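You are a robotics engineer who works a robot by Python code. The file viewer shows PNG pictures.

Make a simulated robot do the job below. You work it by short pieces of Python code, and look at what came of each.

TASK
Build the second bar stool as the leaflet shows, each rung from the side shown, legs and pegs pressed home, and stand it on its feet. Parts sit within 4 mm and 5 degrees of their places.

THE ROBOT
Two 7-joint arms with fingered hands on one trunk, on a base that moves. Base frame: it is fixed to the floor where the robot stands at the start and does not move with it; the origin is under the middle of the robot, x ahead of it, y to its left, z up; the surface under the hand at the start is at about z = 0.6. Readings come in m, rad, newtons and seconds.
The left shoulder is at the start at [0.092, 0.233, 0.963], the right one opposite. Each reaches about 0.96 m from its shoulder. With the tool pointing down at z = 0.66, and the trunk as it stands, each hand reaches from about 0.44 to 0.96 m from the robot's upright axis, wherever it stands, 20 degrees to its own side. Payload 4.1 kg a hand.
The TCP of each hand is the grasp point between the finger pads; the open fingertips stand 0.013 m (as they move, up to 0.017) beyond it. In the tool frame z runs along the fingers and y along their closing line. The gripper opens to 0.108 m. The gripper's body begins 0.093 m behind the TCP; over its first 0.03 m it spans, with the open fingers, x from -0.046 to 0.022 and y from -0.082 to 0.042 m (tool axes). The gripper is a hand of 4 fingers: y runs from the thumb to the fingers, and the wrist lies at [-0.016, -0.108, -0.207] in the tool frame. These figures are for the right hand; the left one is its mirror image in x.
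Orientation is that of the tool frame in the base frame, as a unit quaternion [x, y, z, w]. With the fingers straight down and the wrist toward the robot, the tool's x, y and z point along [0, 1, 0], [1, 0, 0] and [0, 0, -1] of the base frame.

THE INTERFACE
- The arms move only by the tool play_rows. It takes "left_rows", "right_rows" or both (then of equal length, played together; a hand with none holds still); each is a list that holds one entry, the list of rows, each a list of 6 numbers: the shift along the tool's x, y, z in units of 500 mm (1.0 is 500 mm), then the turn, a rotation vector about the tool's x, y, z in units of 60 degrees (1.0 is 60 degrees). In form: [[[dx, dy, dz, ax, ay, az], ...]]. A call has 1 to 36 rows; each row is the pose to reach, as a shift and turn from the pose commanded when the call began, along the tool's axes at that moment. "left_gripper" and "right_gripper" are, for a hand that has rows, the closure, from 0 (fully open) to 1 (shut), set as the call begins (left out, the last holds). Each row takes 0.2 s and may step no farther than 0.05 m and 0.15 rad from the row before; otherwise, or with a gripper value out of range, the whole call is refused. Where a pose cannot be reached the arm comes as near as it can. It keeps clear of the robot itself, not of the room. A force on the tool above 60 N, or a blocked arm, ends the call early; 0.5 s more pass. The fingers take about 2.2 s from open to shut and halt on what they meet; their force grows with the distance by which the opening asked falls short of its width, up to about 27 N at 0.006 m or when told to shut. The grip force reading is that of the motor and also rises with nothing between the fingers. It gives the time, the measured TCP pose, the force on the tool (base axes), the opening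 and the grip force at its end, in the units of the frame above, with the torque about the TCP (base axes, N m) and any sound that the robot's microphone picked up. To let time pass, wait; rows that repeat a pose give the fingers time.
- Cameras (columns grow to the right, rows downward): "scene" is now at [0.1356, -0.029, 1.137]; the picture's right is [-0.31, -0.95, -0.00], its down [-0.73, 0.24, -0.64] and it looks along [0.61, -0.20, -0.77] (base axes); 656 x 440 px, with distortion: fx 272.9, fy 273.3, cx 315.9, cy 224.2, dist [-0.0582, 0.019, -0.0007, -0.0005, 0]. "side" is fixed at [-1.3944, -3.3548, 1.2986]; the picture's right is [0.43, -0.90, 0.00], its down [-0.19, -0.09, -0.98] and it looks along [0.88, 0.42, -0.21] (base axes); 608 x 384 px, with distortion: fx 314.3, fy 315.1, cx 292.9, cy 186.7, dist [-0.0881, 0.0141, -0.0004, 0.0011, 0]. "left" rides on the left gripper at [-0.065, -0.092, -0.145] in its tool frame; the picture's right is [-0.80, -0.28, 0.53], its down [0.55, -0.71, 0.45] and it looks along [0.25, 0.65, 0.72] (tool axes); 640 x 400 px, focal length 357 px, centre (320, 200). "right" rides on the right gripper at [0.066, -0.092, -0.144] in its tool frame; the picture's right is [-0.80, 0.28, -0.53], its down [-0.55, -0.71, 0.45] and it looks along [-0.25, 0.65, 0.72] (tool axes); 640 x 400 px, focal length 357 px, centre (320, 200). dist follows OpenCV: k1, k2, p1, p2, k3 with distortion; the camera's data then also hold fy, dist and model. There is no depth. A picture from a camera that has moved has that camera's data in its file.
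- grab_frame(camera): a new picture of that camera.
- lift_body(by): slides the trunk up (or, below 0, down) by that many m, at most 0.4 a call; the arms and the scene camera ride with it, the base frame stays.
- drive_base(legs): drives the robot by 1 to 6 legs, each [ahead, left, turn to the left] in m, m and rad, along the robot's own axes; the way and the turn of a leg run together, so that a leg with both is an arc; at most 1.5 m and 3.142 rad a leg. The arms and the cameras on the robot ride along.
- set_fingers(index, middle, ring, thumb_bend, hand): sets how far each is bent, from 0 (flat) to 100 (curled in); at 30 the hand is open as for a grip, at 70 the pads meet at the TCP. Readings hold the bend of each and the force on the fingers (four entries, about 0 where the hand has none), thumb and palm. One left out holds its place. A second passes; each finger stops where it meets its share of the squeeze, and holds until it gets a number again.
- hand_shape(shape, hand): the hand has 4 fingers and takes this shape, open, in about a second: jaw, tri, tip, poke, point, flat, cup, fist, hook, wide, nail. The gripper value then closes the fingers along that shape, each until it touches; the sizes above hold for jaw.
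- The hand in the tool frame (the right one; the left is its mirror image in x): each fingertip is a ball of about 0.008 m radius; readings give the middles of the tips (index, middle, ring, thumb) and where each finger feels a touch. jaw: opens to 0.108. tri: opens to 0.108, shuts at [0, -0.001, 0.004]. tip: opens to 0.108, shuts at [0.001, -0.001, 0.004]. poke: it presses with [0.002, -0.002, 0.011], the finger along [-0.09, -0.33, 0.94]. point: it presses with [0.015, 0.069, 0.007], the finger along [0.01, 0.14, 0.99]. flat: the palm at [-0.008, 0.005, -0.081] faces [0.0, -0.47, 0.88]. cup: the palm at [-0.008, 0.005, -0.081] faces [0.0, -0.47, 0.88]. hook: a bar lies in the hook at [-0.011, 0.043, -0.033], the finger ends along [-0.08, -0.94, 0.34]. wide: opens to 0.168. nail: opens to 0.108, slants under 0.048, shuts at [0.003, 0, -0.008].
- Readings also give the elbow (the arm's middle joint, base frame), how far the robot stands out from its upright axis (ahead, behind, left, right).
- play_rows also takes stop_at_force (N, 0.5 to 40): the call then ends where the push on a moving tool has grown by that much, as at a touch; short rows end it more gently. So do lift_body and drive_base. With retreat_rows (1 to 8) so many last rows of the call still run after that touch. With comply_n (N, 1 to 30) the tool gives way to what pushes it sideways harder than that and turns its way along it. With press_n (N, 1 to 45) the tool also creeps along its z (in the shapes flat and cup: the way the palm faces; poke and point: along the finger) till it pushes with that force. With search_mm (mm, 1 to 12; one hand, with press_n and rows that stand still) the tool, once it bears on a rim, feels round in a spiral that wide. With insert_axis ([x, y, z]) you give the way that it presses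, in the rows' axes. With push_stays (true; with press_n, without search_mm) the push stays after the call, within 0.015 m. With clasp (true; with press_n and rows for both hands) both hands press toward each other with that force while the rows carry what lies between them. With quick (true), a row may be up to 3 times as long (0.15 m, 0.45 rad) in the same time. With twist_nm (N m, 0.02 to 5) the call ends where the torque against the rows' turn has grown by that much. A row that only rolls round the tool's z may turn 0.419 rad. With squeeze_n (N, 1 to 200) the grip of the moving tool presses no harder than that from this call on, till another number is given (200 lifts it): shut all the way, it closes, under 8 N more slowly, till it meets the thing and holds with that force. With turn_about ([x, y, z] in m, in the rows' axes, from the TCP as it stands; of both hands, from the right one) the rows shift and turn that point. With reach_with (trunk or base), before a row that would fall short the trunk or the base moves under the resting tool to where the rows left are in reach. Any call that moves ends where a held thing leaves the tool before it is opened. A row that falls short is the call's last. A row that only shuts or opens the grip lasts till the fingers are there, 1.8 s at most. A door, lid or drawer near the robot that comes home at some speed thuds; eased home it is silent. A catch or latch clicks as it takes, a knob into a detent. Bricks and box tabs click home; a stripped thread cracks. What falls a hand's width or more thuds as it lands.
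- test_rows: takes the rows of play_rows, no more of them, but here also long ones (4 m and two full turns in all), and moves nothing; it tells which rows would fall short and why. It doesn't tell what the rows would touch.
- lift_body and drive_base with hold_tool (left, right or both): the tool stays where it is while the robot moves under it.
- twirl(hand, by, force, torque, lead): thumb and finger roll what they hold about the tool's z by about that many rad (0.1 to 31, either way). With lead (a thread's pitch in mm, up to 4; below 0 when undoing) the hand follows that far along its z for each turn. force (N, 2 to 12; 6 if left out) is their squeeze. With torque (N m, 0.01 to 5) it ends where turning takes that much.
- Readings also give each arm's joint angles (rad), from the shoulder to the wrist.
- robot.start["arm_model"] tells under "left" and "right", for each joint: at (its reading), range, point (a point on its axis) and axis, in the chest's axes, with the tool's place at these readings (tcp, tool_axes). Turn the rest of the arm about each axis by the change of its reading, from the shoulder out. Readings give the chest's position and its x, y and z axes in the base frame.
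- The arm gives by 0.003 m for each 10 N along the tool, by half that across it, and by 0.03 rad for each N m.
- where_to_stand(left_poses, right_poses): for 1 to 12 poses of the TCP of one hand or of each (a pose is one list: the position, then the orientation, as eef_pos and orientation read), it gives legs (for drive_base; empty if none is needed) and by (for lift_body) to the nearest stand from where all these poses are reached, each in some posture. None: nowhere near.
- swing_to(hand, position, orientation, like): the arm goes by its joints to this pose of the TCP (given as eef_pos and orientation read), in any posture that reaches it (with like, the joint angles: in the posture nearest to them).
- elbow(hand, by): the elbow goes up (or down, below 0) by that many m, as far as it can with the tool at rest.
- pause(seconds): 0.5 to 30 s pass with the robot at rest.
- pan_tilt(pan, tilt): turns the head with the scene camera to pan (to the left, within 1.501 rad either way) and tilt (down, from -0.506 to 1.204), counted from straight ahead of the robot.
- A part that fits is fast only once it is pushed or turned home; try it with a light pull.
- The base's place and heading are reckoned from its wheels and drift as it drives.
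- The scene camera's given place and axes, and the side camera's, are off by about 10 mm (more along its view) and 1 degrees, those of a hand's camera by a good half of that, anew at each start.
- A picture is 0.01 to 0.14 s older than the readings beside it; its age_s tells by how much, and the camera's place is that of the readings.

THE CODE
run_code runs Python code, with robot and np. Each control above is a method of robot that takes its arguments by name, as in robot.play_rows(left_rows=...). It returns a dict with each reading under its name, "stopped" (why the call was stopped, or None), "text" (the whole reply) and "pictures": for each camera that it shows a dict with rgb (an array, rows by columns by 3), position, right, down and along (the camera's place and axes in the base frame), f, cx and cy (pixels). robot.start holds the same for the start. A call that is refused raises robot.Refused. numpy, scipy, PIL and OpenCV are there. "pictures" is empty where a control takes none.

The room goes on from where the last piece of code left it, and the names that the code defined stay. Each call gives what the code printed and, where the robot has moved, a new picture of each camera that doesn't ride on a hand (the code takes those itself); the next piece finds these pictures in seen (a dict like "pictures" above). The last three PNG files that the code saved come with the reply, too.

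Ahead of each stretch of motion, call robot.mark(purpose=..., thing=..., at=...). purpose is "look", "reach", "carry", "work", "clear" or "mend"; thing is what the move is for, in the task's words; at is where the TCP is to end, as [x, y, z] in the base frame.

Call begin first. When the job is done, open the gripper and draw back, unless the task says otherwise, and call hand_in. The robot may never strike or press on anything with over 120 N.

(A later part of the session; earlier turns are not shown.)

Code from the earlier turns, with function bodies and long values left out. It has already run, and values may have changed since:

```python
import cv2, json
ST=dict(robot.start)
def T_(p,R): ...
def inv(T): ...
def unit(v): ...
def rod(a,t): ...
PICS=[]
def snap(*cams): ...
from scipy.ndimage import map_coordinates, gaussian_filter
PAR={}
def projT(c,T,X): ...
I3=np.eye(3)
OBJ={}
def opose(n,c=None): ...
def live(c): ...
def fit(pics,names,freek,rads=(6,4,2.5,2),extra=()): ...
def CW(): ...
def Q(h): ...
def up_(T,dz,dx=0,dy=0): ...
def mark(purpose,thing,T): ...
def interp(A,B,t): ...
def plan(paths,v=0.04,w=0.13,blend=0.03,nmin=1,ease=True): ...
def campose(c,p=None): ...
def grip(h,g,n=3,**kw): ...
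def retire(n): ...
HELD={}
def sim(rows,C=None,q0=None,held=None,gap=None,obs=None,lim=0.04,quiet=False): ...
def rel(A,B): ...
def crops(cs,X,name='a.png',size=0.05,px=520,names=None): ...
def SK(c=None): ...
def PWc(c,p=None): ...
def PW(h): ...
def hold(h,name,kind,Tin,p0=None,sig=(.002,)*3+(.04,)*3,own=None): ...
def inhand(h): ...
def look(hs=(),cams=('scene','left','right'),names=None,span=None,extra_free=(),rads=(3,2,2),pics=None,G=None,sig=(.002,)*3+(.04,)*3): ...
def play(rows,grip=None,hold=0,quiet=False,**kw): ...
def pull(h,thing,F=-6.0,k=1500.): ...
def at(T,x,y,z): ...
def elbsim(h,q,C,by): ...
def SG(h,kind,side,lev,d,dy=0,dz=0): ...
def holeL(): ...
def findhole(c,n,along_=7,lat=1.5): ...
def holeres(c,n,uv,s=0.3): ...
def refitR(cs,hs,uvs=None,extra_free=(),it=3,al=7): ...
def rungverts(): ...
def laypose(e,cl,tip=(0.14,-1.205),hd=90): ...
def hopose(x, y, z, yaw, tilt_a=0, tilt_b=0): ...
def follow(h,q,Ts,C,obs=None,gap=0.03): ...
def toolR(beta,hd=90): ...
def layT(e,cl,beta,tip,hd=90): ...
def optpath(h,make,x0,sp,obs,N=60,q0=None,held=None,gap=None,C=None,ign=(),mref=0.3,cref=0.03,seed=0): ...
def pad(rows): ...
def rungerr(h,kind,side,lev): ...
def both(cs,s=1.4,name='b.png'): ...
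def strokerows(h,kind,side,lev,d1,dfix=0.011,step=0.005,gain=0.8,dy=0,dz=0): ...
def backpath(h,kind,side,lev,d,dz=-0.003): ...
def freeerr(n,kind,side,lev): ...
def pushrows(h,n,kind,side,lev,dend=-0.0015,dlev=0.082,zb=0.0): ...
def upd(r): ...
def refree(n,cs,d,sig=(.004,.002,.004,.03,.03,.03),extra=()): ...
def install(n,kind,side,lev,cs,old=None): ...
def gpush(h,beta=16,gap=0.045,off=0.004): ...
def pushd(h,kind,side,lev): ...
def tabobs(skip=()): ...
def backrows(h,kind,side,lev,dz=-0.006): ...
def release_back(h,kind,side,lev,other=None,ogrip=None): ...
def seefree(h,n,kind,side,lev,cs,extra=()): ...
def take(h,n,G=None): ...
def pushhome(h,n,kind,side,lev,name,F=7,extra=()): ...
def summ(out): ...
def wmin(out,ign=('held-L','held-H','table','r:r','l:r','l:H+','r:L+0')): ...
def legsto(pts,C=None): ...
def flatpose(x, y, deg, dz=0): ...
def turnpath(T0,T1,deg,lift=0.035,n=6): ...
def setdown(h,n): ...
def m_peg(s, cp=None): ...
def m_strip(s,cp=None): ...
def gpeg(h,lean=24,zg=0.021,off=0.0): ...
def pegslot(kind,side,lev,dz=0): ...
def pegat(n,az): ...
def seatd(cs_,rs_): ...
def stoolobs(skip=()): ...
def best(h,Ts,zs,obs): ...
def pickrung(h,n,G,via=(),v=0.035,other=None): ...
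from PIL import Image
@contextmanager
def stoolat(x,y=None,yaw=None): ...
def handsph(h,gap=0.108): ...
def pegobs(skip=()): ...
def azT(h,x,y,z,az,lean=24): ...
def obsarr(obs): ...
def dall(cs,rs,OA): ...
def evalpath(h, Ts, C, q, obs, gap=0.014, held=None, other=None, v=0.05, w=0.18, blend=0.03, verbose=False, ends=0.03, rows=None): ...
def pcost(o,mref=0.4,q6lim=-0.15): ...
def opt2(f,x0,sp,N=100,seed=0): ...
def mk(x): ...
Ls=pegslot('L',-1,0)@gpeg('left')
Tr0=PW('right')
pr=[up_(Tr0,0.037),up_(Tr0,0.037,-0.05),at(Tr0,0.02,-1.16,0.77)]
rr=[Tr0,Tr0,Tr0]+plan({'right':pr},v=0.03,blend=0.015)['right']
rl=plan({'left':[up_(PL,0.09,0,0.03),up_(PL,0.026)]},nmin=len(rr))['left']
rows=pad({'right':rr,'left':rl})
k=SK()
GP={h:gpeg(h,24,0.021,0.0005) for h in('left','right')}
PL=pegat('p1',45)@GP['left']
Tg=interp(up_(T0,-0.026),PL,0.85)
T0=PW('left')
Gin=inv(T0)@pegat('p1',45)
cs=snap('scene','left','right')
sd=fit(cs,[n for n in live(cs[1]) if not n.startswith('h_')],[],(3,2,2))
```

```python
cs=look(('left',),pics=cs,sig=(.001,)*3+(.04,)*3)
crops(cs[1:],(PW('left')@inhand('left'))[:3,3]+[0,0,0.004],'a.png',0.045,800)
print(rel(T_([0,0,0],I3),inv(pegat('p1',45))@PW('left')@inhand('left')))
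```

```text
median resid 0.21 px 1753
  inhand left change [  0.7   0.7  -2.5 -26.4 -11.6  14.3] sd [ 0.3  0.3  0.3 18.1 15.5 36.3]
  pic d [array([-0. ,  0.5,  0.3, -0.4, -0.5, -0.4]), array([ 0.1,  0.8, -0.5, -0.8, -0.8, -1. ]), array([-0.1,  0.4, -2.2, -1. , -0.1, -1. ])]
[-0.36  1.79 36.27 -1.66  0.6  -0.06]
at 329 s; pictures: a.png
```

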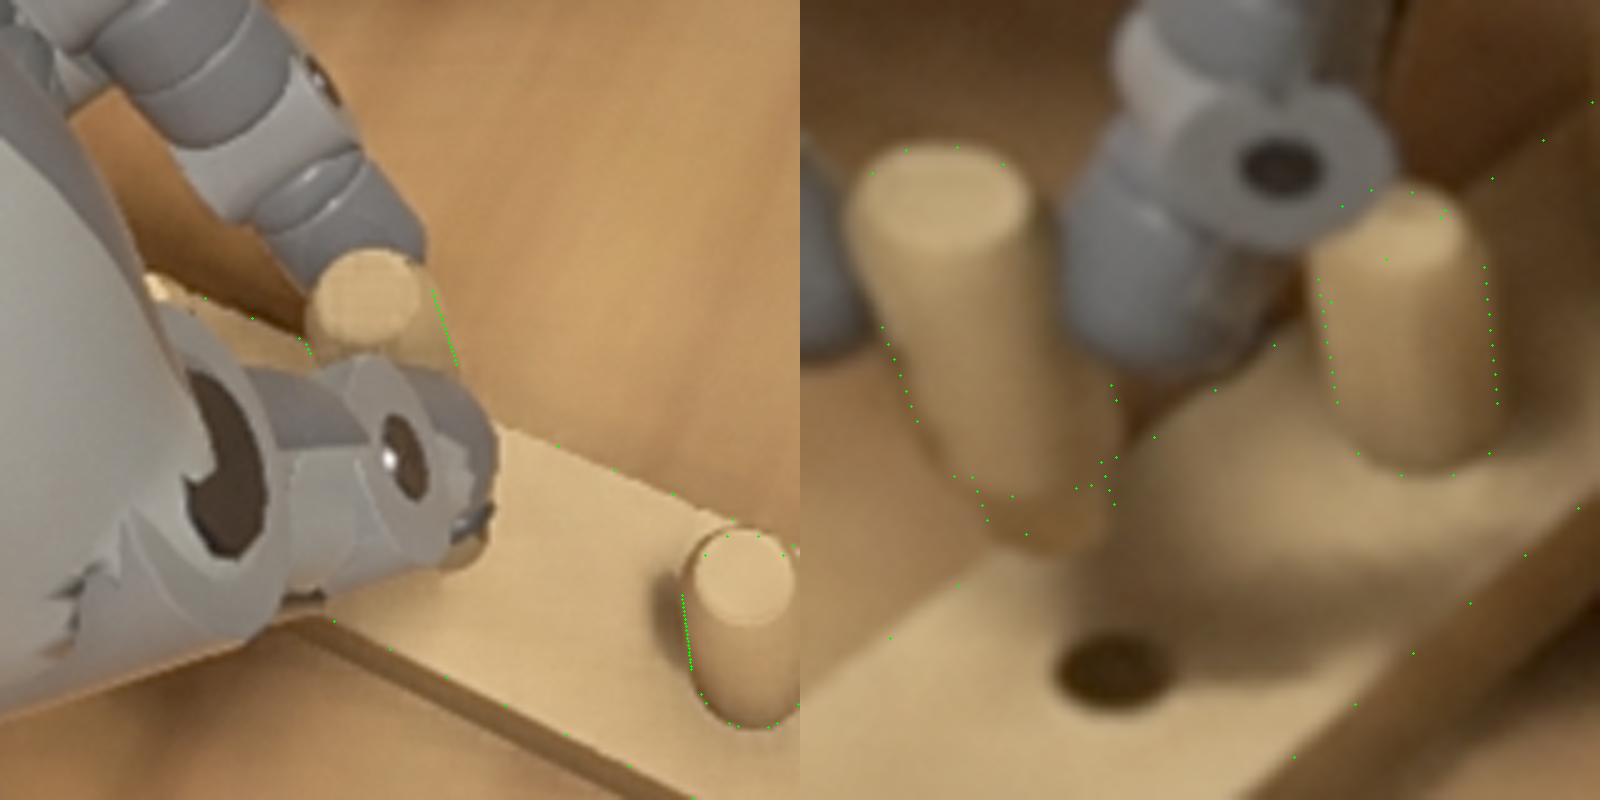

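```python
def PG(h,kind,side,lev,dz,dx=0.0,tilt=0.0):
    # tool pose that puts the held peg dz above its seat; the peg's spin about its axis is ignored
    S=pegslot(kind,side,lev); Gi=inhand(h); Gn=inv(GP[h]); z=Gi[:3,2]; x=unit(Gn[:3,0]-z*(z@Gn[:3,0])); Gi=T_(Gi[:3,3],np.c_[x,np.cross(z,x),z])
    return S@T_([dx,0,dz-0.011],rod([0,1,0],np.radians(tilt)))@T_([0,0,0.011],I3)@inv(Gi)
def pegerr(h,kind,side,lev):
    A=inv(pegslot(kind,side,lev))@PW(h)@inhand(h); tip=A@np.array([0,0,-0.011,1]); print('  peg: tip',(tip[:3]*1000).round(1),'underside',(A[:3,3]*1000).round(1),'tilt x,y',np.degrees(A[:2,2]).round(1)); return A
h='left'; Tpre=PG(h,'L',-1,0,0.018,0.0015,2)
path=[up_(PW(h),0.03),up_(Tpre,0.006,0,0.045),up_(Tpre,0.002,0,0.008),Tpre]
evalpath(h,path,CW(),Q(h),pegobs(),0.012,verbose=True)
rows=plan({h:path},blend=0.02)
r=play(rows,hold=1)
cs=look((h,),sig=(.001,)*3+(.03,)*3,extra_free=['dL-0']); A=pegerr(h,'L',-1,0); print(PAR['dL-0']*1000)
crops(cs,pegslot('L',-1,0)[:3,3]+[0,0,0.012],'a.png',0.045,600); both(cs)
```

```text
l n8 m0.52 e0.0001 q6max-0.24 dq0.18 slack0.001 [ 0.41  0.12 -1.26  1.74 -0.02 -1.11  1.37] {'L-1+1': (0.001, 0, 8), 'H+0': (0.009, 0, 8), 'L-0': (0.029, 0, 8), 'p0': (0.029, 3, 0), 'p2': (0.029, 0, 0)}
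t 332.8 stopped: None base [-0.0558, -0.5391, 0.101] chest z 1.3207
  left [0.3815, -0.697, 0.8339] F [-0.8, 0.5, -0.1] M [0.0, -0.02, -0.03] gap 0.0091 grip 10.0 ff [9.3, 0.0, 0.0, 0.0, 9.2, 0.1] q [0.421, 0.129, -1.278, 1.749, -0.021, -1.114, 1.391]
  err left [ 0.3  1.   0.4 -1.1 -5.8  0.1]
[]
pics [(212, 'scene'), (213, 'left'), (214, 'right')]
median resid 0.26 px 2148
  inhand left change [ -0.8  -0.   -0.  -19.3 -17.8   7.6] sd [ 0.3  0.7  0.4 26.1 16.7 29.2]
  pic d [array([ 0.2,  0.5,  0.3, -0.4, -0.7, -0.5]), array([-0.6, -0. , -0.1, -3.2, -3.2,  0.6]), array([ 0.4,  0.7, -1.9, -0.1, -0.9, -1.3])]
  peg: tip [0.7 0.4 7.7] underside [ 1.2  0.6 18.7] tilt x,y [2.8 0.9]
[ 0.4444 -0.2261 -0.2056]
at 333 s; pictures: scene, side, a.png, b.png
```

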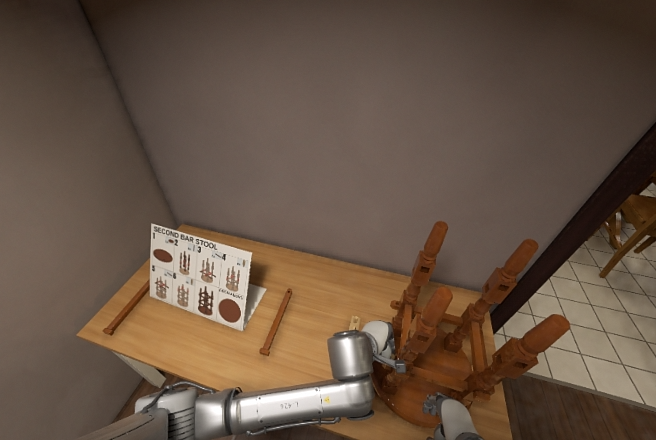

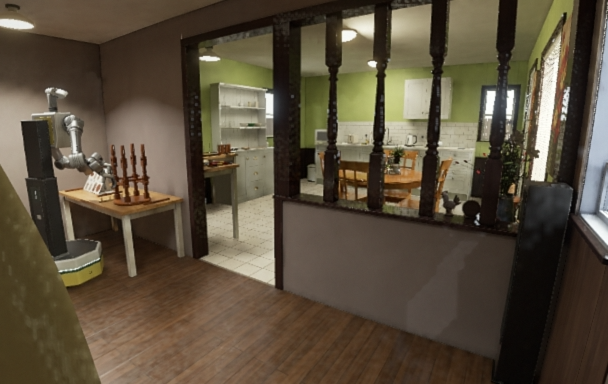

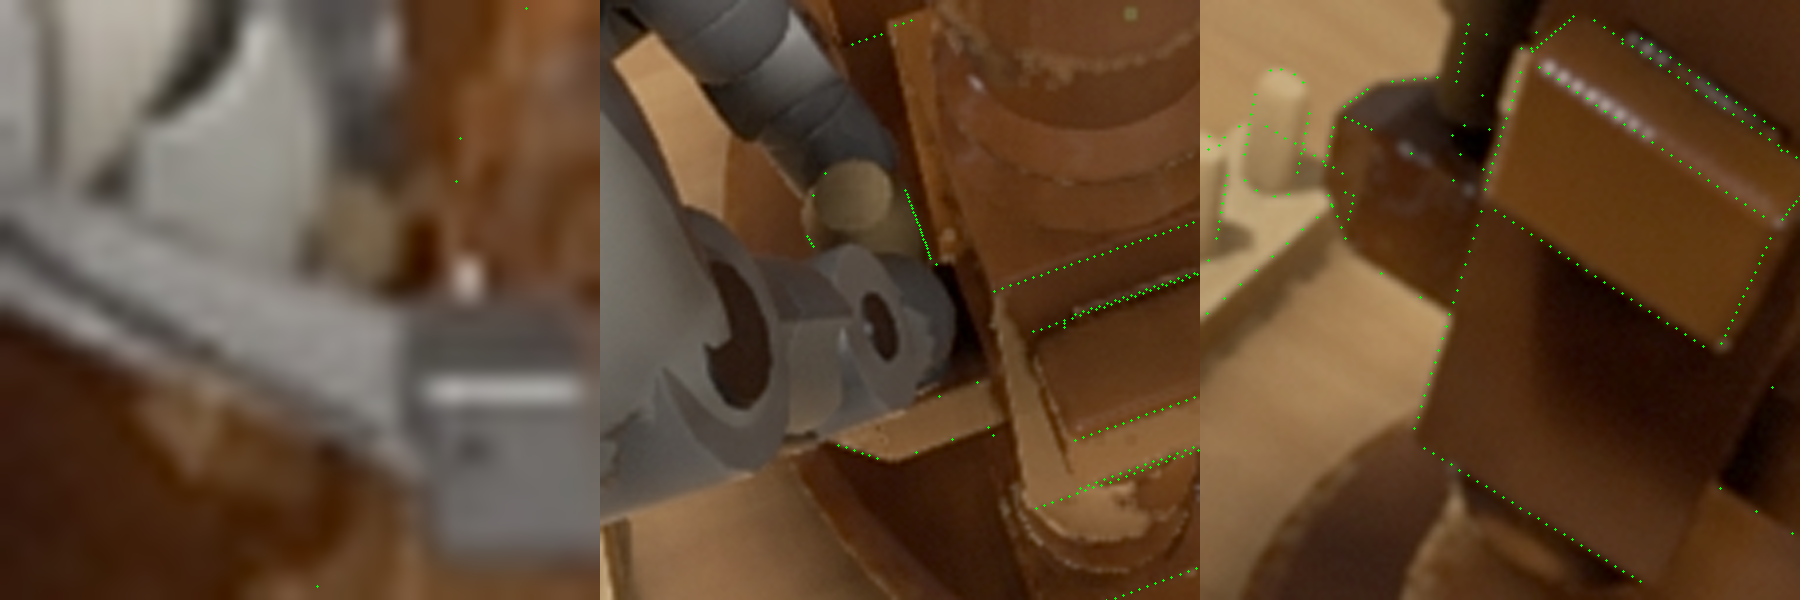

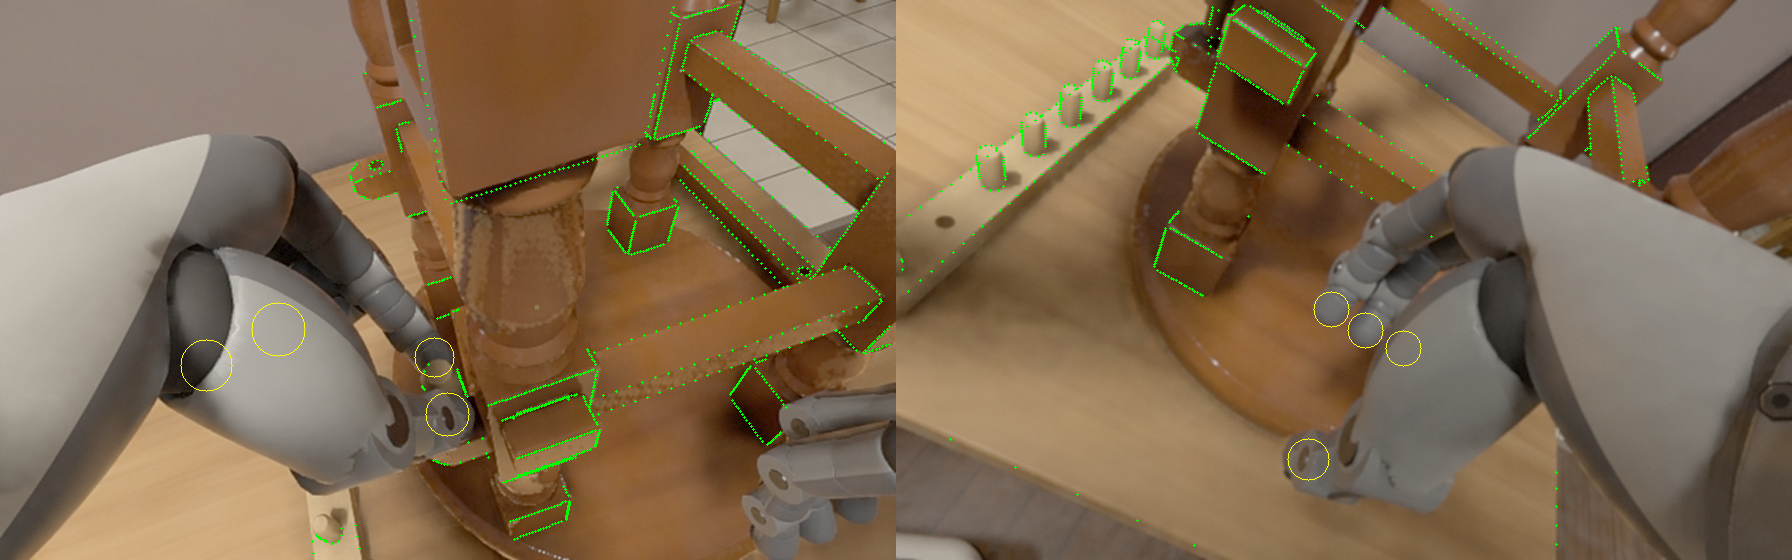

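```python
def wire(c,Xs,box,s,gam=0.45,col=(0,255,0),im=None):
    if im is None: im=cv2.resize((255*(c['rgb'][box[1]:box[3],box[0]:box[2]]/255.)**gam).astype(np.uint8),None,fx=s,fy=s,interpolation=cv2.INTER_CUBIC)
    for X in Xs:
        u=projT(c,campose(c),np.array(X))
        for p in u: cv2.circle(im,(int((p[0]-box[0]+.5)*s),int((p[1]-box[1]+.5)*s)),1,col,-1)
    return im
def ring(T,r,z,n=24): a=np.linspace(0,2*np.pi,n,endpoint=False); return np.c_[r*np.cos(a),r*np.sin(a),0*a+z]@T[:3,:3].T+T[:3,3]
c=cs[2]; Tp_=opose(HELD['left'],c); S=pegslot('L',-1,0); box=(195,0,255,50)
a=wire(c,[],box,14); b=wire(c,[ring(Tp_,.0068,0),ring(Tp_,.0045,-0.011)],box,14); b=wire(c,[ring(S,.0048,0)],box,14,col=(255,0,0),im=b)
Image.fromarray(np.hstack([a,b])).save('a.png')
c=PICS[211]; Tp_=opose('h_p1.209',c); u=projT(c,campose(c),Tp_[None,:3,3])[0].astype(int); box=(u[0]-28,u[1]-30,u[0]+28,u[1]+26)
a=wire(c,[],box,14,1.2); b=wire(c,[ring(Tp_,.0068,0),ring(Tp_,.0045,-0.011),ring(Tp_,.005,0.0304)],box,14,1.2); Image.fromarray(np.hstack([a,b])).save('b.png'); print(PAR['rung'])
```

```text
Traceback (most recent call last):
  File "code191", line 12, in <module>
    a=wire(c,[],box,14,1.2); b=wire(c,[ring(Tp_,.0068,0),ring(Tp_,.0045,-0.011),ring(Tp_,.005,0.0304)],box,14,1.2); Image.fromarray(np.hstack([a,b])).save('b.png'); print(PAR['rung'])
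  File "code191", line 2, in wire
    if im is None: im=cv2.resize((255*(c['rgb'][box[1]:box[3],box[0]:box[2]]/255.)**gam).astype(np.uint8),None,fx=s,fy=s,interpolation=cv2.INTER_CUBIC)
                      ~~~~~~~~~~^^^^^^^^^^^^^^^^^^^^^^^^^^^^^^^^^^^^^^^^^^^^^^^^^^^^^^^^^^^^^^^^^^^^^^^^^^^^^^^^^^^^^^^^^^^^^^^^^^^^^^^^^^^^^^^^^^^^^^^
cv2.error: OpenCV(4.12.0) /io/opencv/modules/imgproc/src/resize.cpp:4208: error: (-215:Assertion failed) !ssize.empty() in function 'resize'
at 333 s; pictures: a.png
```

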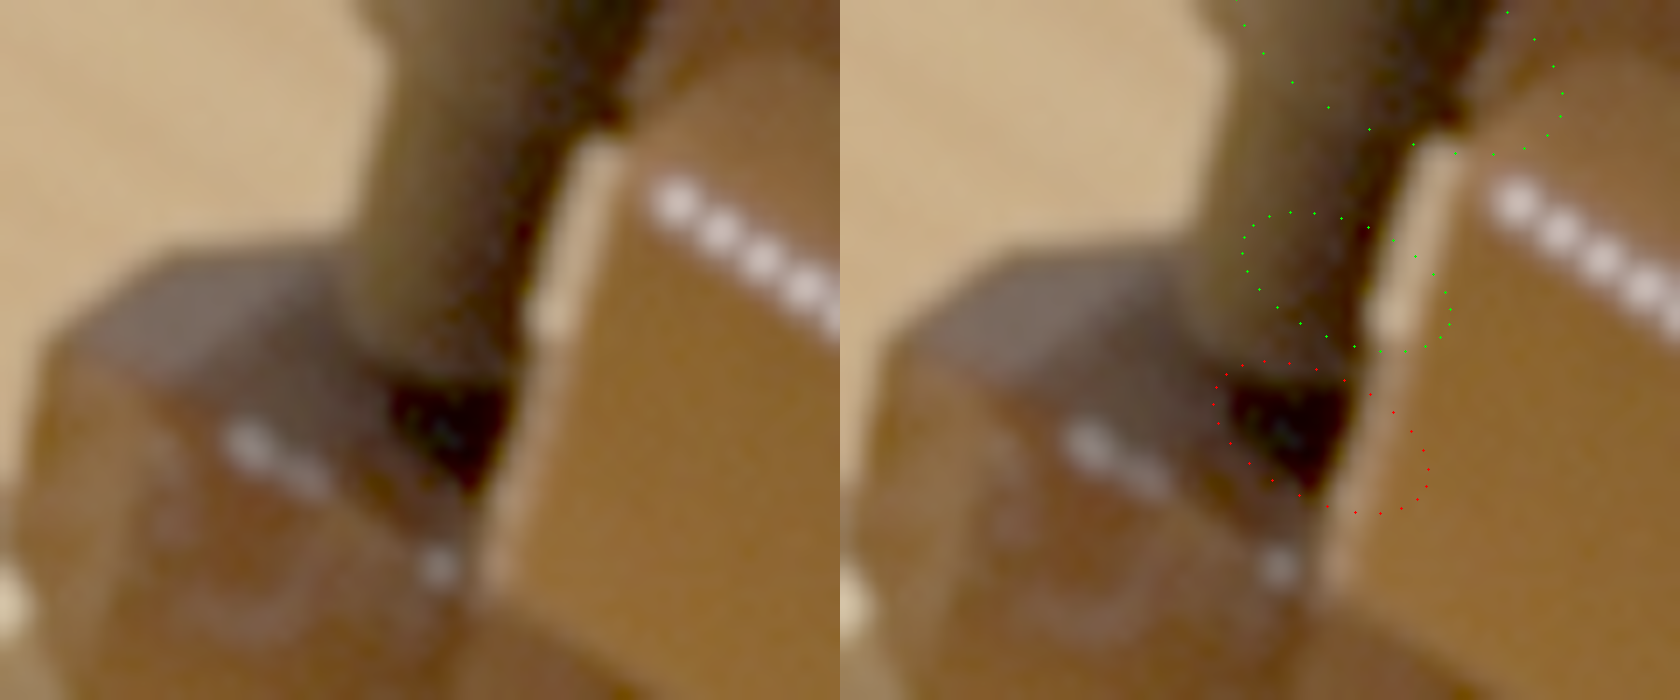

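```python
def zoomat(c,X,half=35,s=10,gam=0.55,rings=()):
    u=projT(c,campose(c),np.array(X)[None])[0].astype(int); H,W_=c['rgb'].shape[:2]; x0=int(np.clip(u[0]-half,0,W_-2*half)); y0=int(np.clip(u[1]-half,0,H-2*half)); box=(x0,y0,x0+2*half,y0+2*half)
    im=wire(c,[],box,s,gam)
    for R_,col in rings: im=wire(c,[R_],box,s,col=col,im=im)
    return im
def pegrings(T): return [(ring(T,.0068,0),(0,255,0)),(ring(T,.0068,0.028),(0,255,0)),(ring(T,.0045,-0.011),(0,255,255)),(ring(T,.005,0.0304),(255,255,0))]
c=cs[1]; Tp_=opose(HELD['left'],c); c0=PICS[210]; T0_=opose('h_p1.209',c0)
Image.fromarray(np.hstack([zoomat(c0,T0_[:3,3]+[0,0,.015],40,7,0.9,pegrings(T0_)),zoomat(c,Tp_[:3,3]+[0,0,.015],40,7,0.55),zoomat(c,Tp_[:3,3]+[0,0,.015],40,7,0.55,pegrings(Tp_)+[(ring(S,.0048,0),(255,0,0))])])).save('a.png')
c=PICS[211]; Tp_=opose('h_p1.209',c); Image.fromarray(np.hstack([zoomat(c,Tp_[:3,3],32,12,1.2),zoomat(c,Tp_[:3,3],32,12,1.2,pegrings(Tp_))])).save('b.png'); print(PAR['rung'])
```

```text
[0.0199 0.0194 0.2435 0.2333 0.0048 0.0141 0.0311 0.0186 0.0082 0.0105]
at 333 s; pictures: a.png, b.png
```

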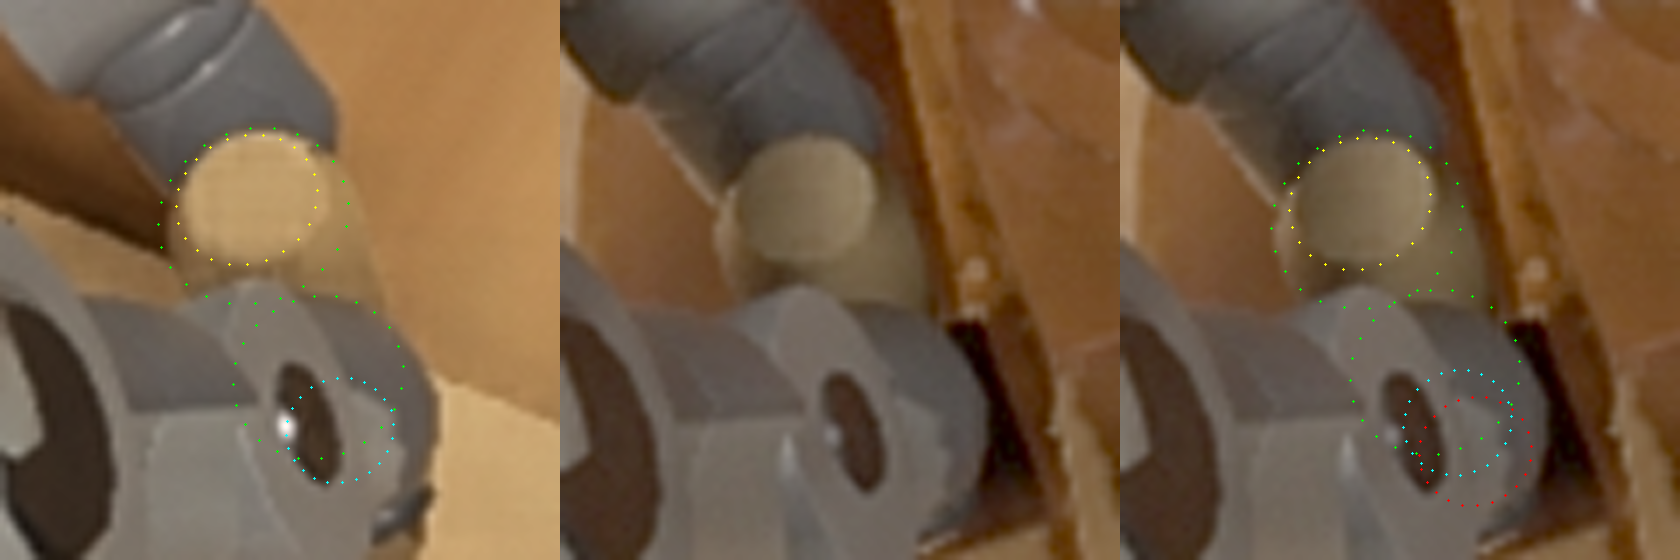

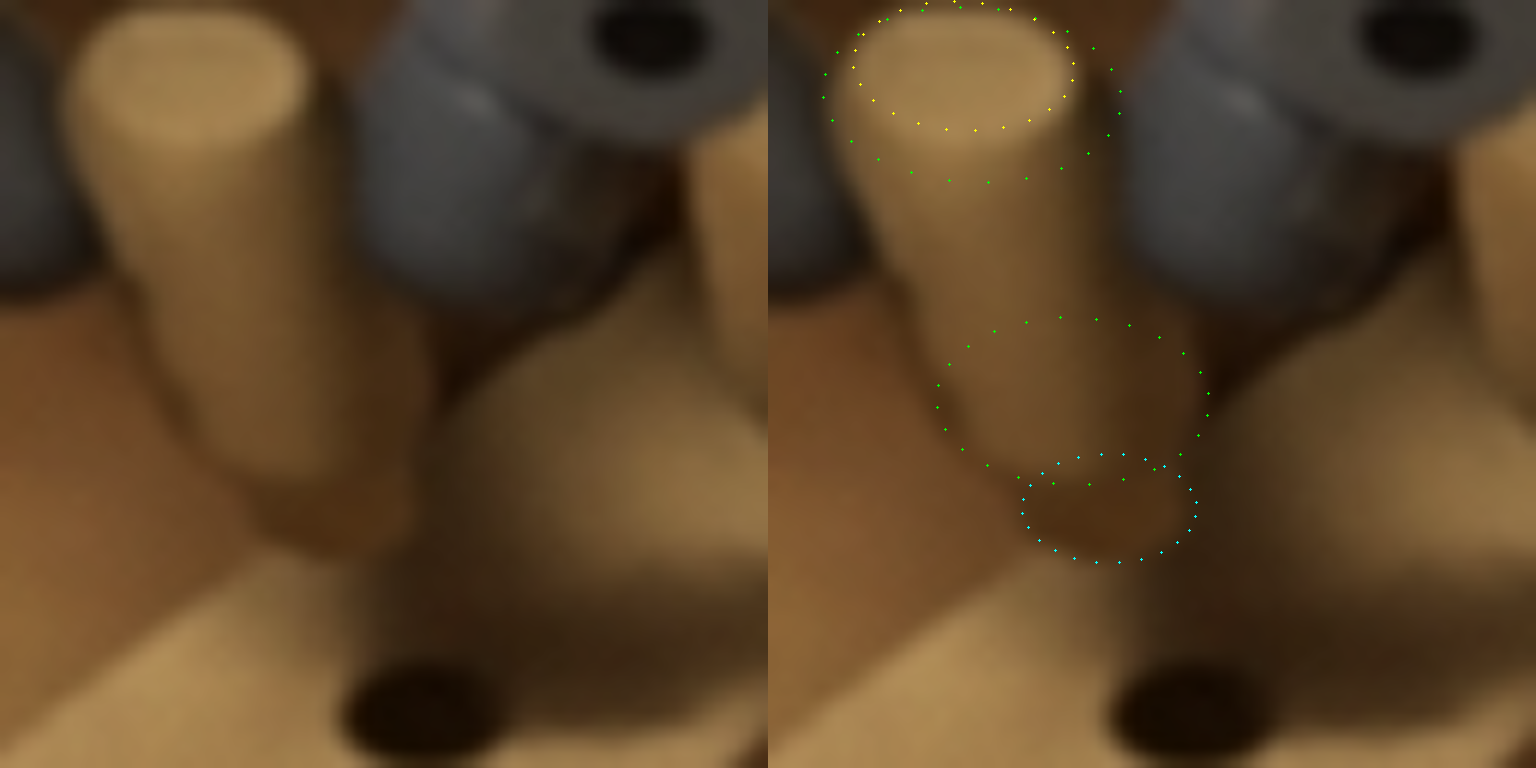

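```python
PAR['peg'][2]=0.0042; PAR['peg'][3]=0.012
def pegfit(c,h,v0=None,show_=None,verbose=True):
    st=c['st']; tips=np.array(st[h+'_fingertips']); mid=(tips[0]+tips[3])/2; Tc=inv(PWc(c))@campose(c); Gn=inv(gpeg(h,24,0,0)); Rn=Gn[:3,:3]
    def G(v): return T_(mid,Rn@rod([0,1,0],v[3])@rod([1,0,0],v[4]))@T_([v[0],v[1],-v[2]],I3)
    im=np.log(gaussian_filter(c['rgb'].astype(float),(0.6,0.6,0))+12)
    def pts(v):
        T=G(v); cl=(Tc[:3,3]-T[:3,3])@T[:3,:3]; a=np.arctan2(cl[1],cl[0]); d=np.hypot(*cl[:2]); X=[];D=[];W=[]
        for b in np.linspace(0,2*np.pi,24,endpoint=False):
            X.append([.005*np.cos(b),.005*np.sin(b),0.0304]); D.append([-np.sin(b),np.cos(b),0]); W.append(0.35 if np.cos(b-a)<-0.6 else 0.7)
        for sg in(1,-1):
            b=a+sg*np.arccos(0.0068/d); n=np.array([np.cos(b),np.sin(b),0]); z0=zlo[0] if n[0]<0 else zlo[1]
            for z in np.arange(z0,0.0271,0.001): X.append(n*0.0068+[0,0,z]); D.append([0,0,1]); W.append(1.0)
        X=np.array(X)@T[:3,:3].T+T[:3,3]; D=np.array(D)@T[:3,:3].T; u=projT(c,Tc,X); du=projT(c,Tc,X+D*1e-4)-u; du/=np.linalg.norm(du,axis=1,keepdims=True)
        return u,np.c_[-du[:,1],du[:,0]],np.array(W)
    m=np.array([0.,0,0.0225,0,0]); sg=np.array([.0007,.0003,.003,.08,.012]); zlo=(0.014,0.022)
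    def sc(v):
        u,n,W=pts(v); f=lambda s:np.stack([map_coordinates(im[...,k],[(u+s*n)[:,1],(u+s*n)[:,0]],order=1) for k in range(3)],1)
        g=np.linalg.norm(f(0.7)-f(-0.7),axis=1); return (W*np.sqrt(np.minimum(g,0.6))).sum()*6-0.5*(((v-m)/sg)**2).sum()
    rs=np.random.RandomState(0); pop=[(sc(m),m)]
    for i in range(500): v=m+sg*rs.randn(5); pop.append((sc(v),v))
    for s_ in(.4,.2,.1,.05):
        pop.sort(key=lambda x:-x[0]); pop=pop[:8]
        for i in range(200): v=pop[i%8][1]+sg*s_*rs.randn(5); pop.append((sc(v),v))
    v=max(pop,key=lambda x:x[0])[1]
    if verbose: print('  pegfit',h,'dx %.1f dy %.1f grip z %.1f pivot %.1f roll %.1f'%(v[0]*1e3,v[1]*1e3,v[2]*1e3,np.degrees(v[3]),np.degrees(v[4])))
    u,n,W=pts(v); u0=u[:24].mean(0).astype(int); box=(u0[0]-28,u0[1]-20,u0[0]+28,u0[1]+36); s=9; I=wire(c,[],box,s,0.6)
    for p in u: cv2.circle(I,(int((p[0]-box[0]+.5)*s),int((p[1]-box[1]+.5)*s)),1,(0,255,0),-1)
    return G(v),I
G1,I1=pegfit(PICS[210],'left'); G2,I2=pegfit(cs[1],'left')
A=inv(pegslot('L',-1,0))@PW('left')@G2; print((A@[0,0,-.012,1])[:3]*1000,A[:3,3]*1000,np.degrees(A[:2,2]))
Tw=PW('left')@G2; c=cs[2]
I3_=zoomat(c,S[:3,3]+[0,0,0.008],28,9,0.45,[(ring(Tw,.0068,0),(0,255,0)),(ring(Tw,.0042,-0.0105),(0,255,255)),(ring(S,.0045,0),(255,0,0))])
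Image.fromarray(np.hstack([I1,I2,I3_])).save('a.png')
```

```text
pegfit left dx -0.2 dy 0.1 grip z 20.8 pivot -3.1 roll 0.0
  pegfit left dx -0.5 dy 0.2 grip z 20.8 pivot -1.1 roll -0.1
[2.3819 1.9649 5.8272] [ 2.3913  1.5644 17.8205] [ 0.0451 -1.9126]
at 333 s; pictures: a.png
```

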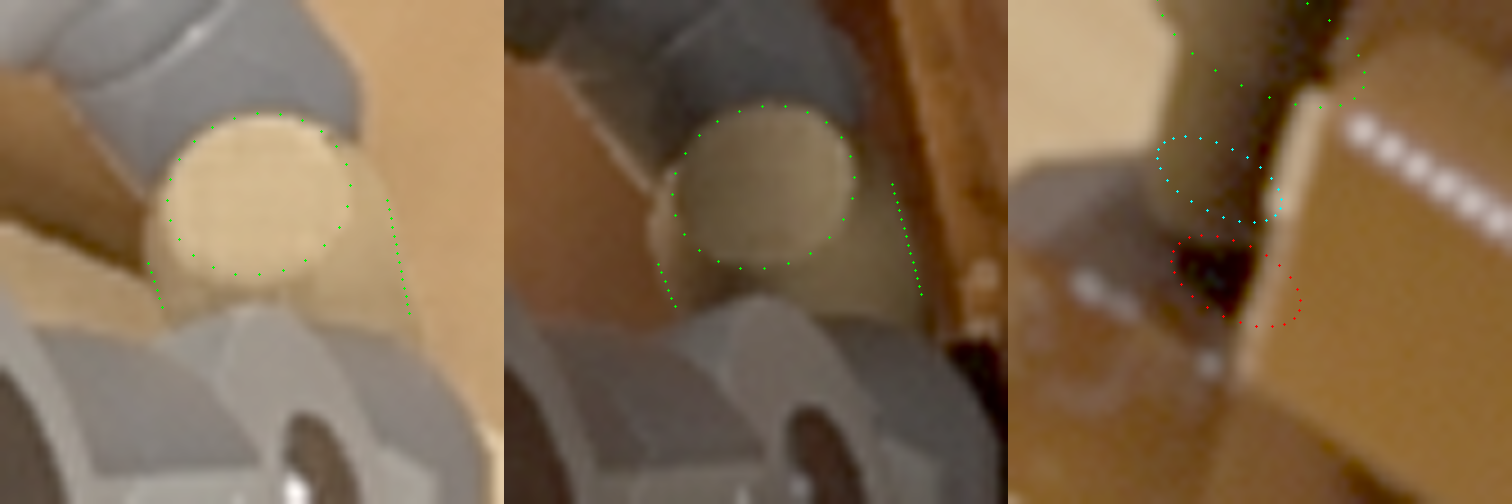

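```python
def seepeg(h,cs=None,free_=(),cams=('scene','left','right')):
    cs=cs or snap(*cams); own=[c for c in cs if c['cam']==h][0]; n=HELD[h]; OBJ[n]['p1']=cs[0]['id']
    fit(cs,None,list(free_),(3,2,2)); G,I=pegfit(own,h); hold(h,n[2:].split('.')[0]+'.%d'%len(PICS),'peg',G,p0=len(PICS)); return cs,I
def pegrows(h,kind,side,lev,dz1,tilt=1.5,gain=0.9,step=0.003,dx=0.0):
    T0=PW(h); A=inv(pegslot(kind,side,lev))@T0@inhand(h); dz0=A[2,3]; Tc=interp(T0,PG(h,kind,side,lev,dz0,dx,tilt),gain)
    out=[interp(T0,up_(Tc,-0.001),0.6),up_(Tc,-0.001)]; n=max(1,int(np.ceil((dz0-0.001-dz1)/step)))
    return out+[up_(Tc,-s) for s in np.linspace(0.001,dz0-dz1,n+1)[1:]]
OBJ[HELD[h]]['p1']=len(PICS); hold(h,'p1.a','peg',G2); pegerr(h,'L',-1,0)
rr=pegrows(h,'L',-1,0,0.001)
mark('work','peg into the rung',rr[-1])
r=play({h:rr},stop_at_force=3)
print(ST.get('left_touch'))
cs,I=seepeg(h); A=pegerr(h,'L',-1,0); Tw=PW(h)@inhand(h)
I3_=zoomat(cs[2],S[:3,3]+[0,0,0.008],28,9,0.45,[(ring(Tw,.0068,0),(0,255,0)),(ring(Tw,.0042,-0.0105),(0,255,255)),(ring(S,.0045,0),(255,0,0))])
Image.fromarray(np.hstack([I,I3_])).save('a.png')
```

```text
peg: tip [2.4 1.9 6.8] underside [ 2.4  1.6 17.8] tilt x,y [ 0.  -1.9]
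t 334.7 stopped: stopped in row 7 (left hand): the force on the tool changed by as much as was asked; the commanded pose now lies on the row's line, as far along as the tool got base [-0.0558, -0.5391, 0.101] chest z 1.3206
  left [0.3827, -0.699, 0.8248] F [-0.7, 0.5, -1.3] M [-0.02, 0.03, 0.01] gap 0.0091 grip 9.8 ff [9.3, 0.1, 0.0, 0.0, 9.3, 0.0] q [0.393, 0.129, -1.281, 1.712, -0.073, -1.038, 1.401]
  err left [-1.5  1.8 -7.   3.5  7.1  1.7]
["stopped in row 7 (left hand): the force on the tool changed by as much as was asked; the commanded pose now lies on the row's line, as far along as the tool got"]
[[-0.001, 0.0058, 0.0035], None, None, [-0.0012, -0.0081, 0.0024]]
pics [(215, 'scene'), (216, 'left'), (217, 'right')]
median resid 0.27 px 2213
  pegfit left dx -0.3 dy 0.0 grip z 20.3 pivot -2.5 roll -0.1
  peg: tip [ 0.8 -1.4 -2.6] underside [ 0.8 -1.4  8.4] tilt x,y [0.1 0.3]
at 335 s; pictures: scene, side, a.png
```

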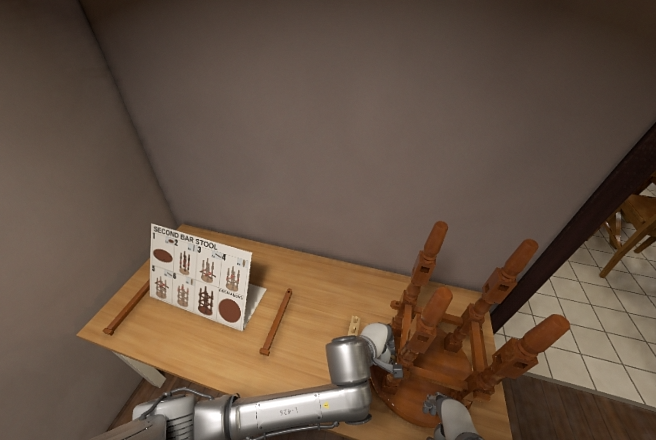

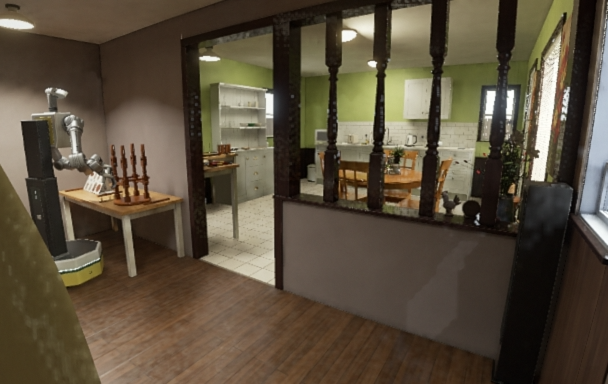

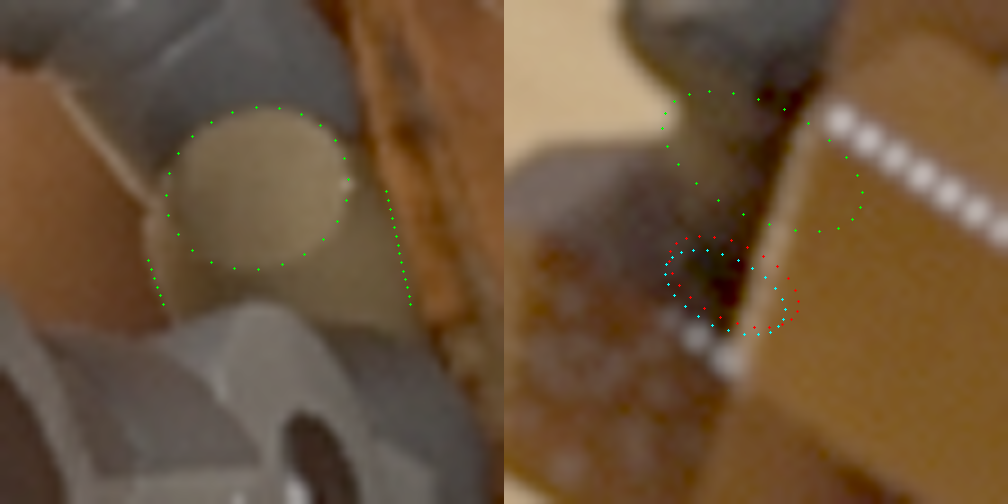

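```python
T0=PW(h); Sx=pegslot('L',-1,0); Tc=T0.copy(); Tc[:3,3]+=Sx[:3,:3]@np.array([-0.0005,0.0008,0])
rr=[up_(Tc,-s) for s in (0.0005,0.002,0.004,0.006,0.008,0.010,0.012)]
mark('work','peg home',rr[-1])
r=play({h:rr},{h:1.0},stop_at_force=14,squeeze_n=20)
print(ST.get('left_touch'))
cs,I=seepeg(h); A=pegerr(h,'L',-1,0); Tw=PW(h)@inhand(h)
I3_=zoomat(cs[2],S[:3,3]+[0,0,0.008],28,9,0.45,[(ring(Tw,.0068,0),(0,255,0)),(ring(S,.0045,0),(255,0,0))])
Image.fromarray(np.hstack([I,I3_,zoomat(cs[2],S[:3,3]+[0,0,0.008],28,9,0.45)])).save('a.png')
```

```text
t 336.6 stopped: None base [-0.0558, -0.5391, 0.101] chest z 1.3197
  left [0.3833, -0.7002, 0.8173] F [-1.2, 1.5, 7.8] M [-0.02, 0.01, -0.03] gap 0.0077 grip 20.0 ff [21.0, 0.0, 0.0, 0.1, 21.5, 0.0] q [0.384, 0.126, -1.281, 1.688, -0.084, -1.011, 1.401]
  err left [-1.9  2.  -4.6  4.7  2.9  1.8]
[]
[[-0.0023, 0.0055, 0.0041], None, None, [-0.0017, -0.0082, 0.0031]]
pics [(218, 'scene'), (219, 'left'), (220, 'right')]
median resid 0.27 px 2140
  pegfit left dx -1.2 dy 0.1 grip z 20.0 pivot -2.8 roll 0.8
  peg: tip [-0.4 -1.5 -9.4] underside [-0.4 -1.6  1.6] tilt x,y [-0.1 -0.6]
at 337 s; pictures: scene, side, a.png
```

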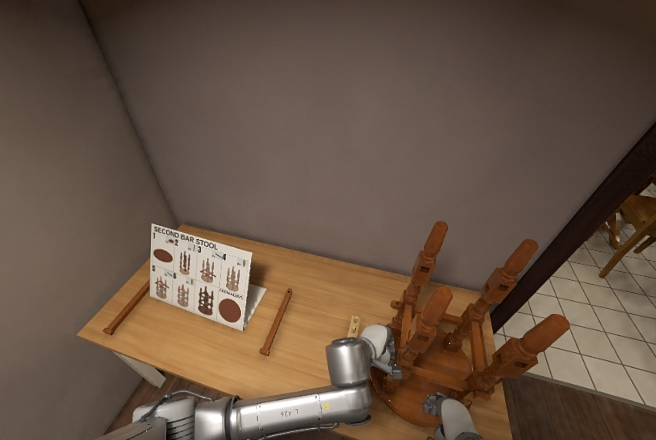

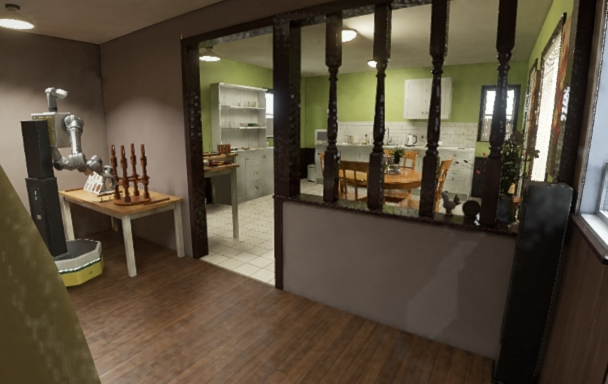

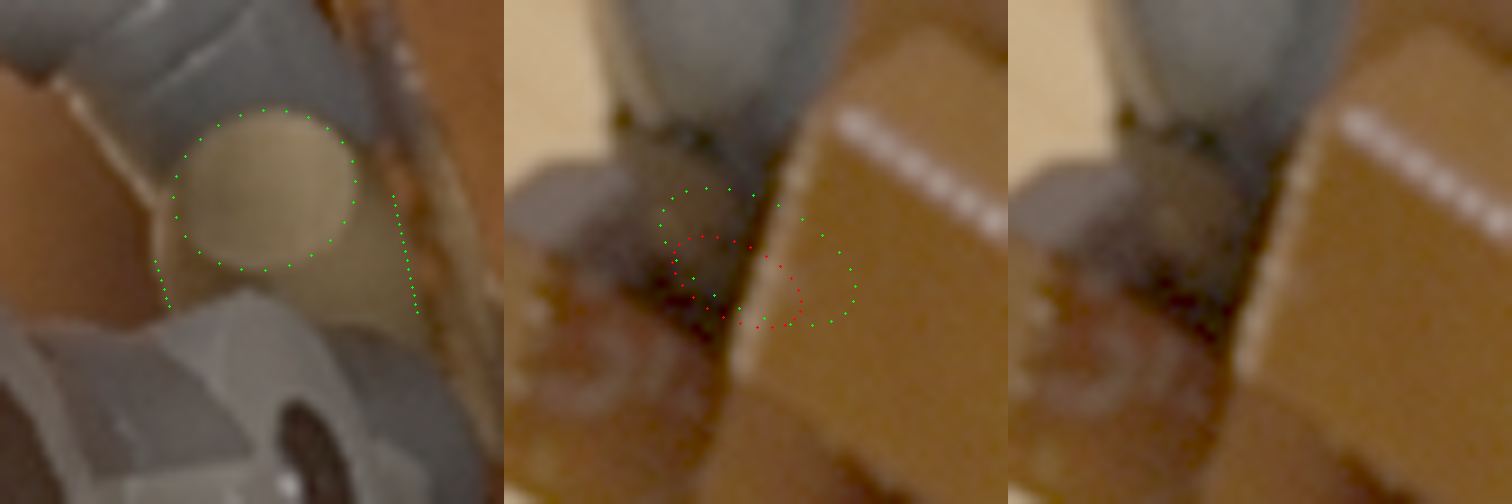

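```python
T0=PW(h)
rr=[up_(T0,-s) for s in (0.0015,0.003,0.0045,0.006)]
r=play({h:rr},stop_at_force=11)
print(ST.get('left_touch'))
cs,I=seepeg(h); A=pegerr(h,'L',-1,0); Tw=PW(h)@inhand(h)
I3_=zoomat(cs[2],S[:3,3]+[0,0,0.008],28,9,0.45,[(ring(Tw,.0068,0),(0,255,0)),(ring(S,.0045,0),(255,0,0))])
Image.fromarray(np.hstack([I,I3_,zoomat(cs[2],S[:3,3]+[0,0,0.008],28,9,0.45)])).save('a.png')
```

```text
t 337.9 stopped: None base [-0.0558, -0.5391, 0.102] chest z 1.3202
  left [0.3831, -0.6991, 0.8144] F [-1.0, 1.9, 15.6] M [-0.01, 0.06, 0.02] gap 0.0078 grip 19.6 ff [22.6, 0.0, 0.0, 0.0, 23.2, 0.0] q [0.38, 0.126, -1.279, 1.677, -0.089, -0.997, 1.401]
  err left [-0.7  0.7 -2.9  2.9  3.4  4.5]
['heard: snap']
[[-0.0024, 0.0058, 0.0051], None, None, [-0.0008, -0.008, 0.0027]]
pics [(221, 'scene'), (222, 'left'), (223, 'right')]
median resid 0.26 px 2197
  pegfit left dx -1.4 dy 0.2 grip z 19.0 pivot -2.3 roll -0.6
  peg: tip [ -0.7  -2.  -10.9] underside [-0.6 -1.8  0.1] tilt x,y [0.6 1.1]
at 338 s; pictures: scene, side, a.png
```

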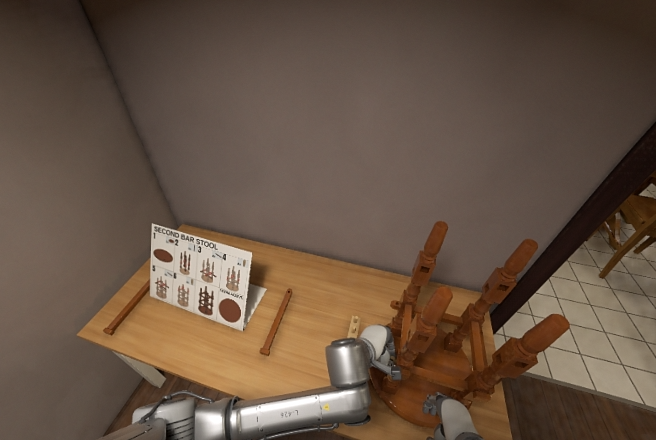

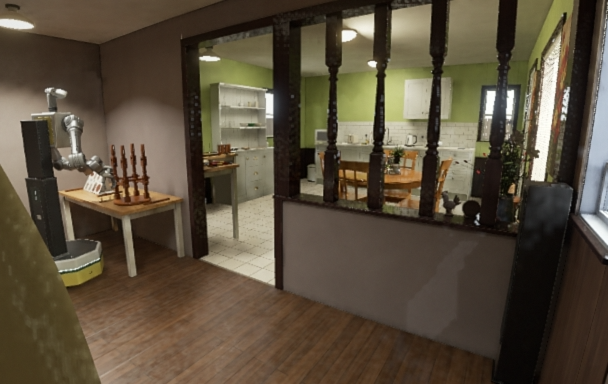

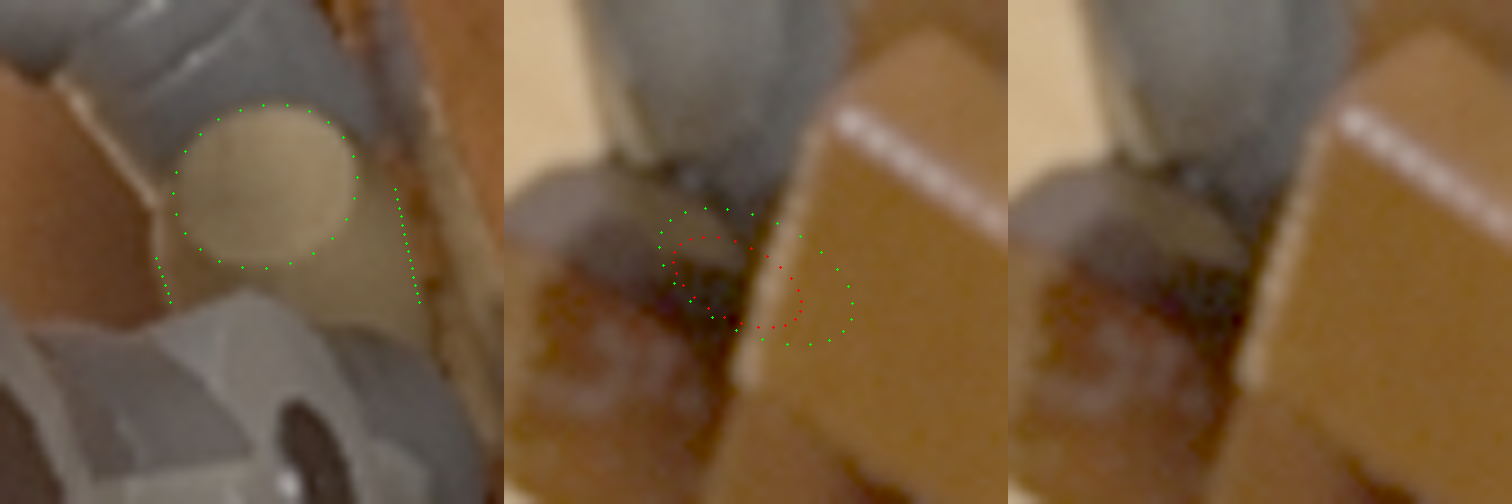

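```python
r=pull(h,'peg',F=-4.0,k=1700.)
cs,I=seepeg(h); A=pegerr(h,'L',-1,0)
```

```text
t 338.8 stopped: None base [-0.0558, -0.5391, 0.102] chest z 1.3203
  left [0.3836, -0.7003, 0.8166] F [-2.7, 1.8, -2.5] M [0.01, 0.04, 0.01] gap 0.0075 grip 19.9 ff [20.2, 0.0, 0.0, 0.0, 20.8, 0.0] q [0.384, 0.122, -1.278, 1.688, -0.079, -1.019, 1.396]
  err left [-1.6  2.1  9.8 -5.7 -7.3  0.6]
[]
  rose 2.2 mm of 11.5
pics [(224, 'scene'), (225, 'left'), (226, 'right')]
median resid 0.29 px 2117
  pegfit left dx -1.1 dy 0.2 grip z 20.3 pivot -3.0 roll -0.1
  peg: tip [ -0.8  -2.6 -10.3] underside [-0.9 -2.6  0.7] tilt x,y [-0.6 -0. ]
at 339 s; pictures: scene, side
```

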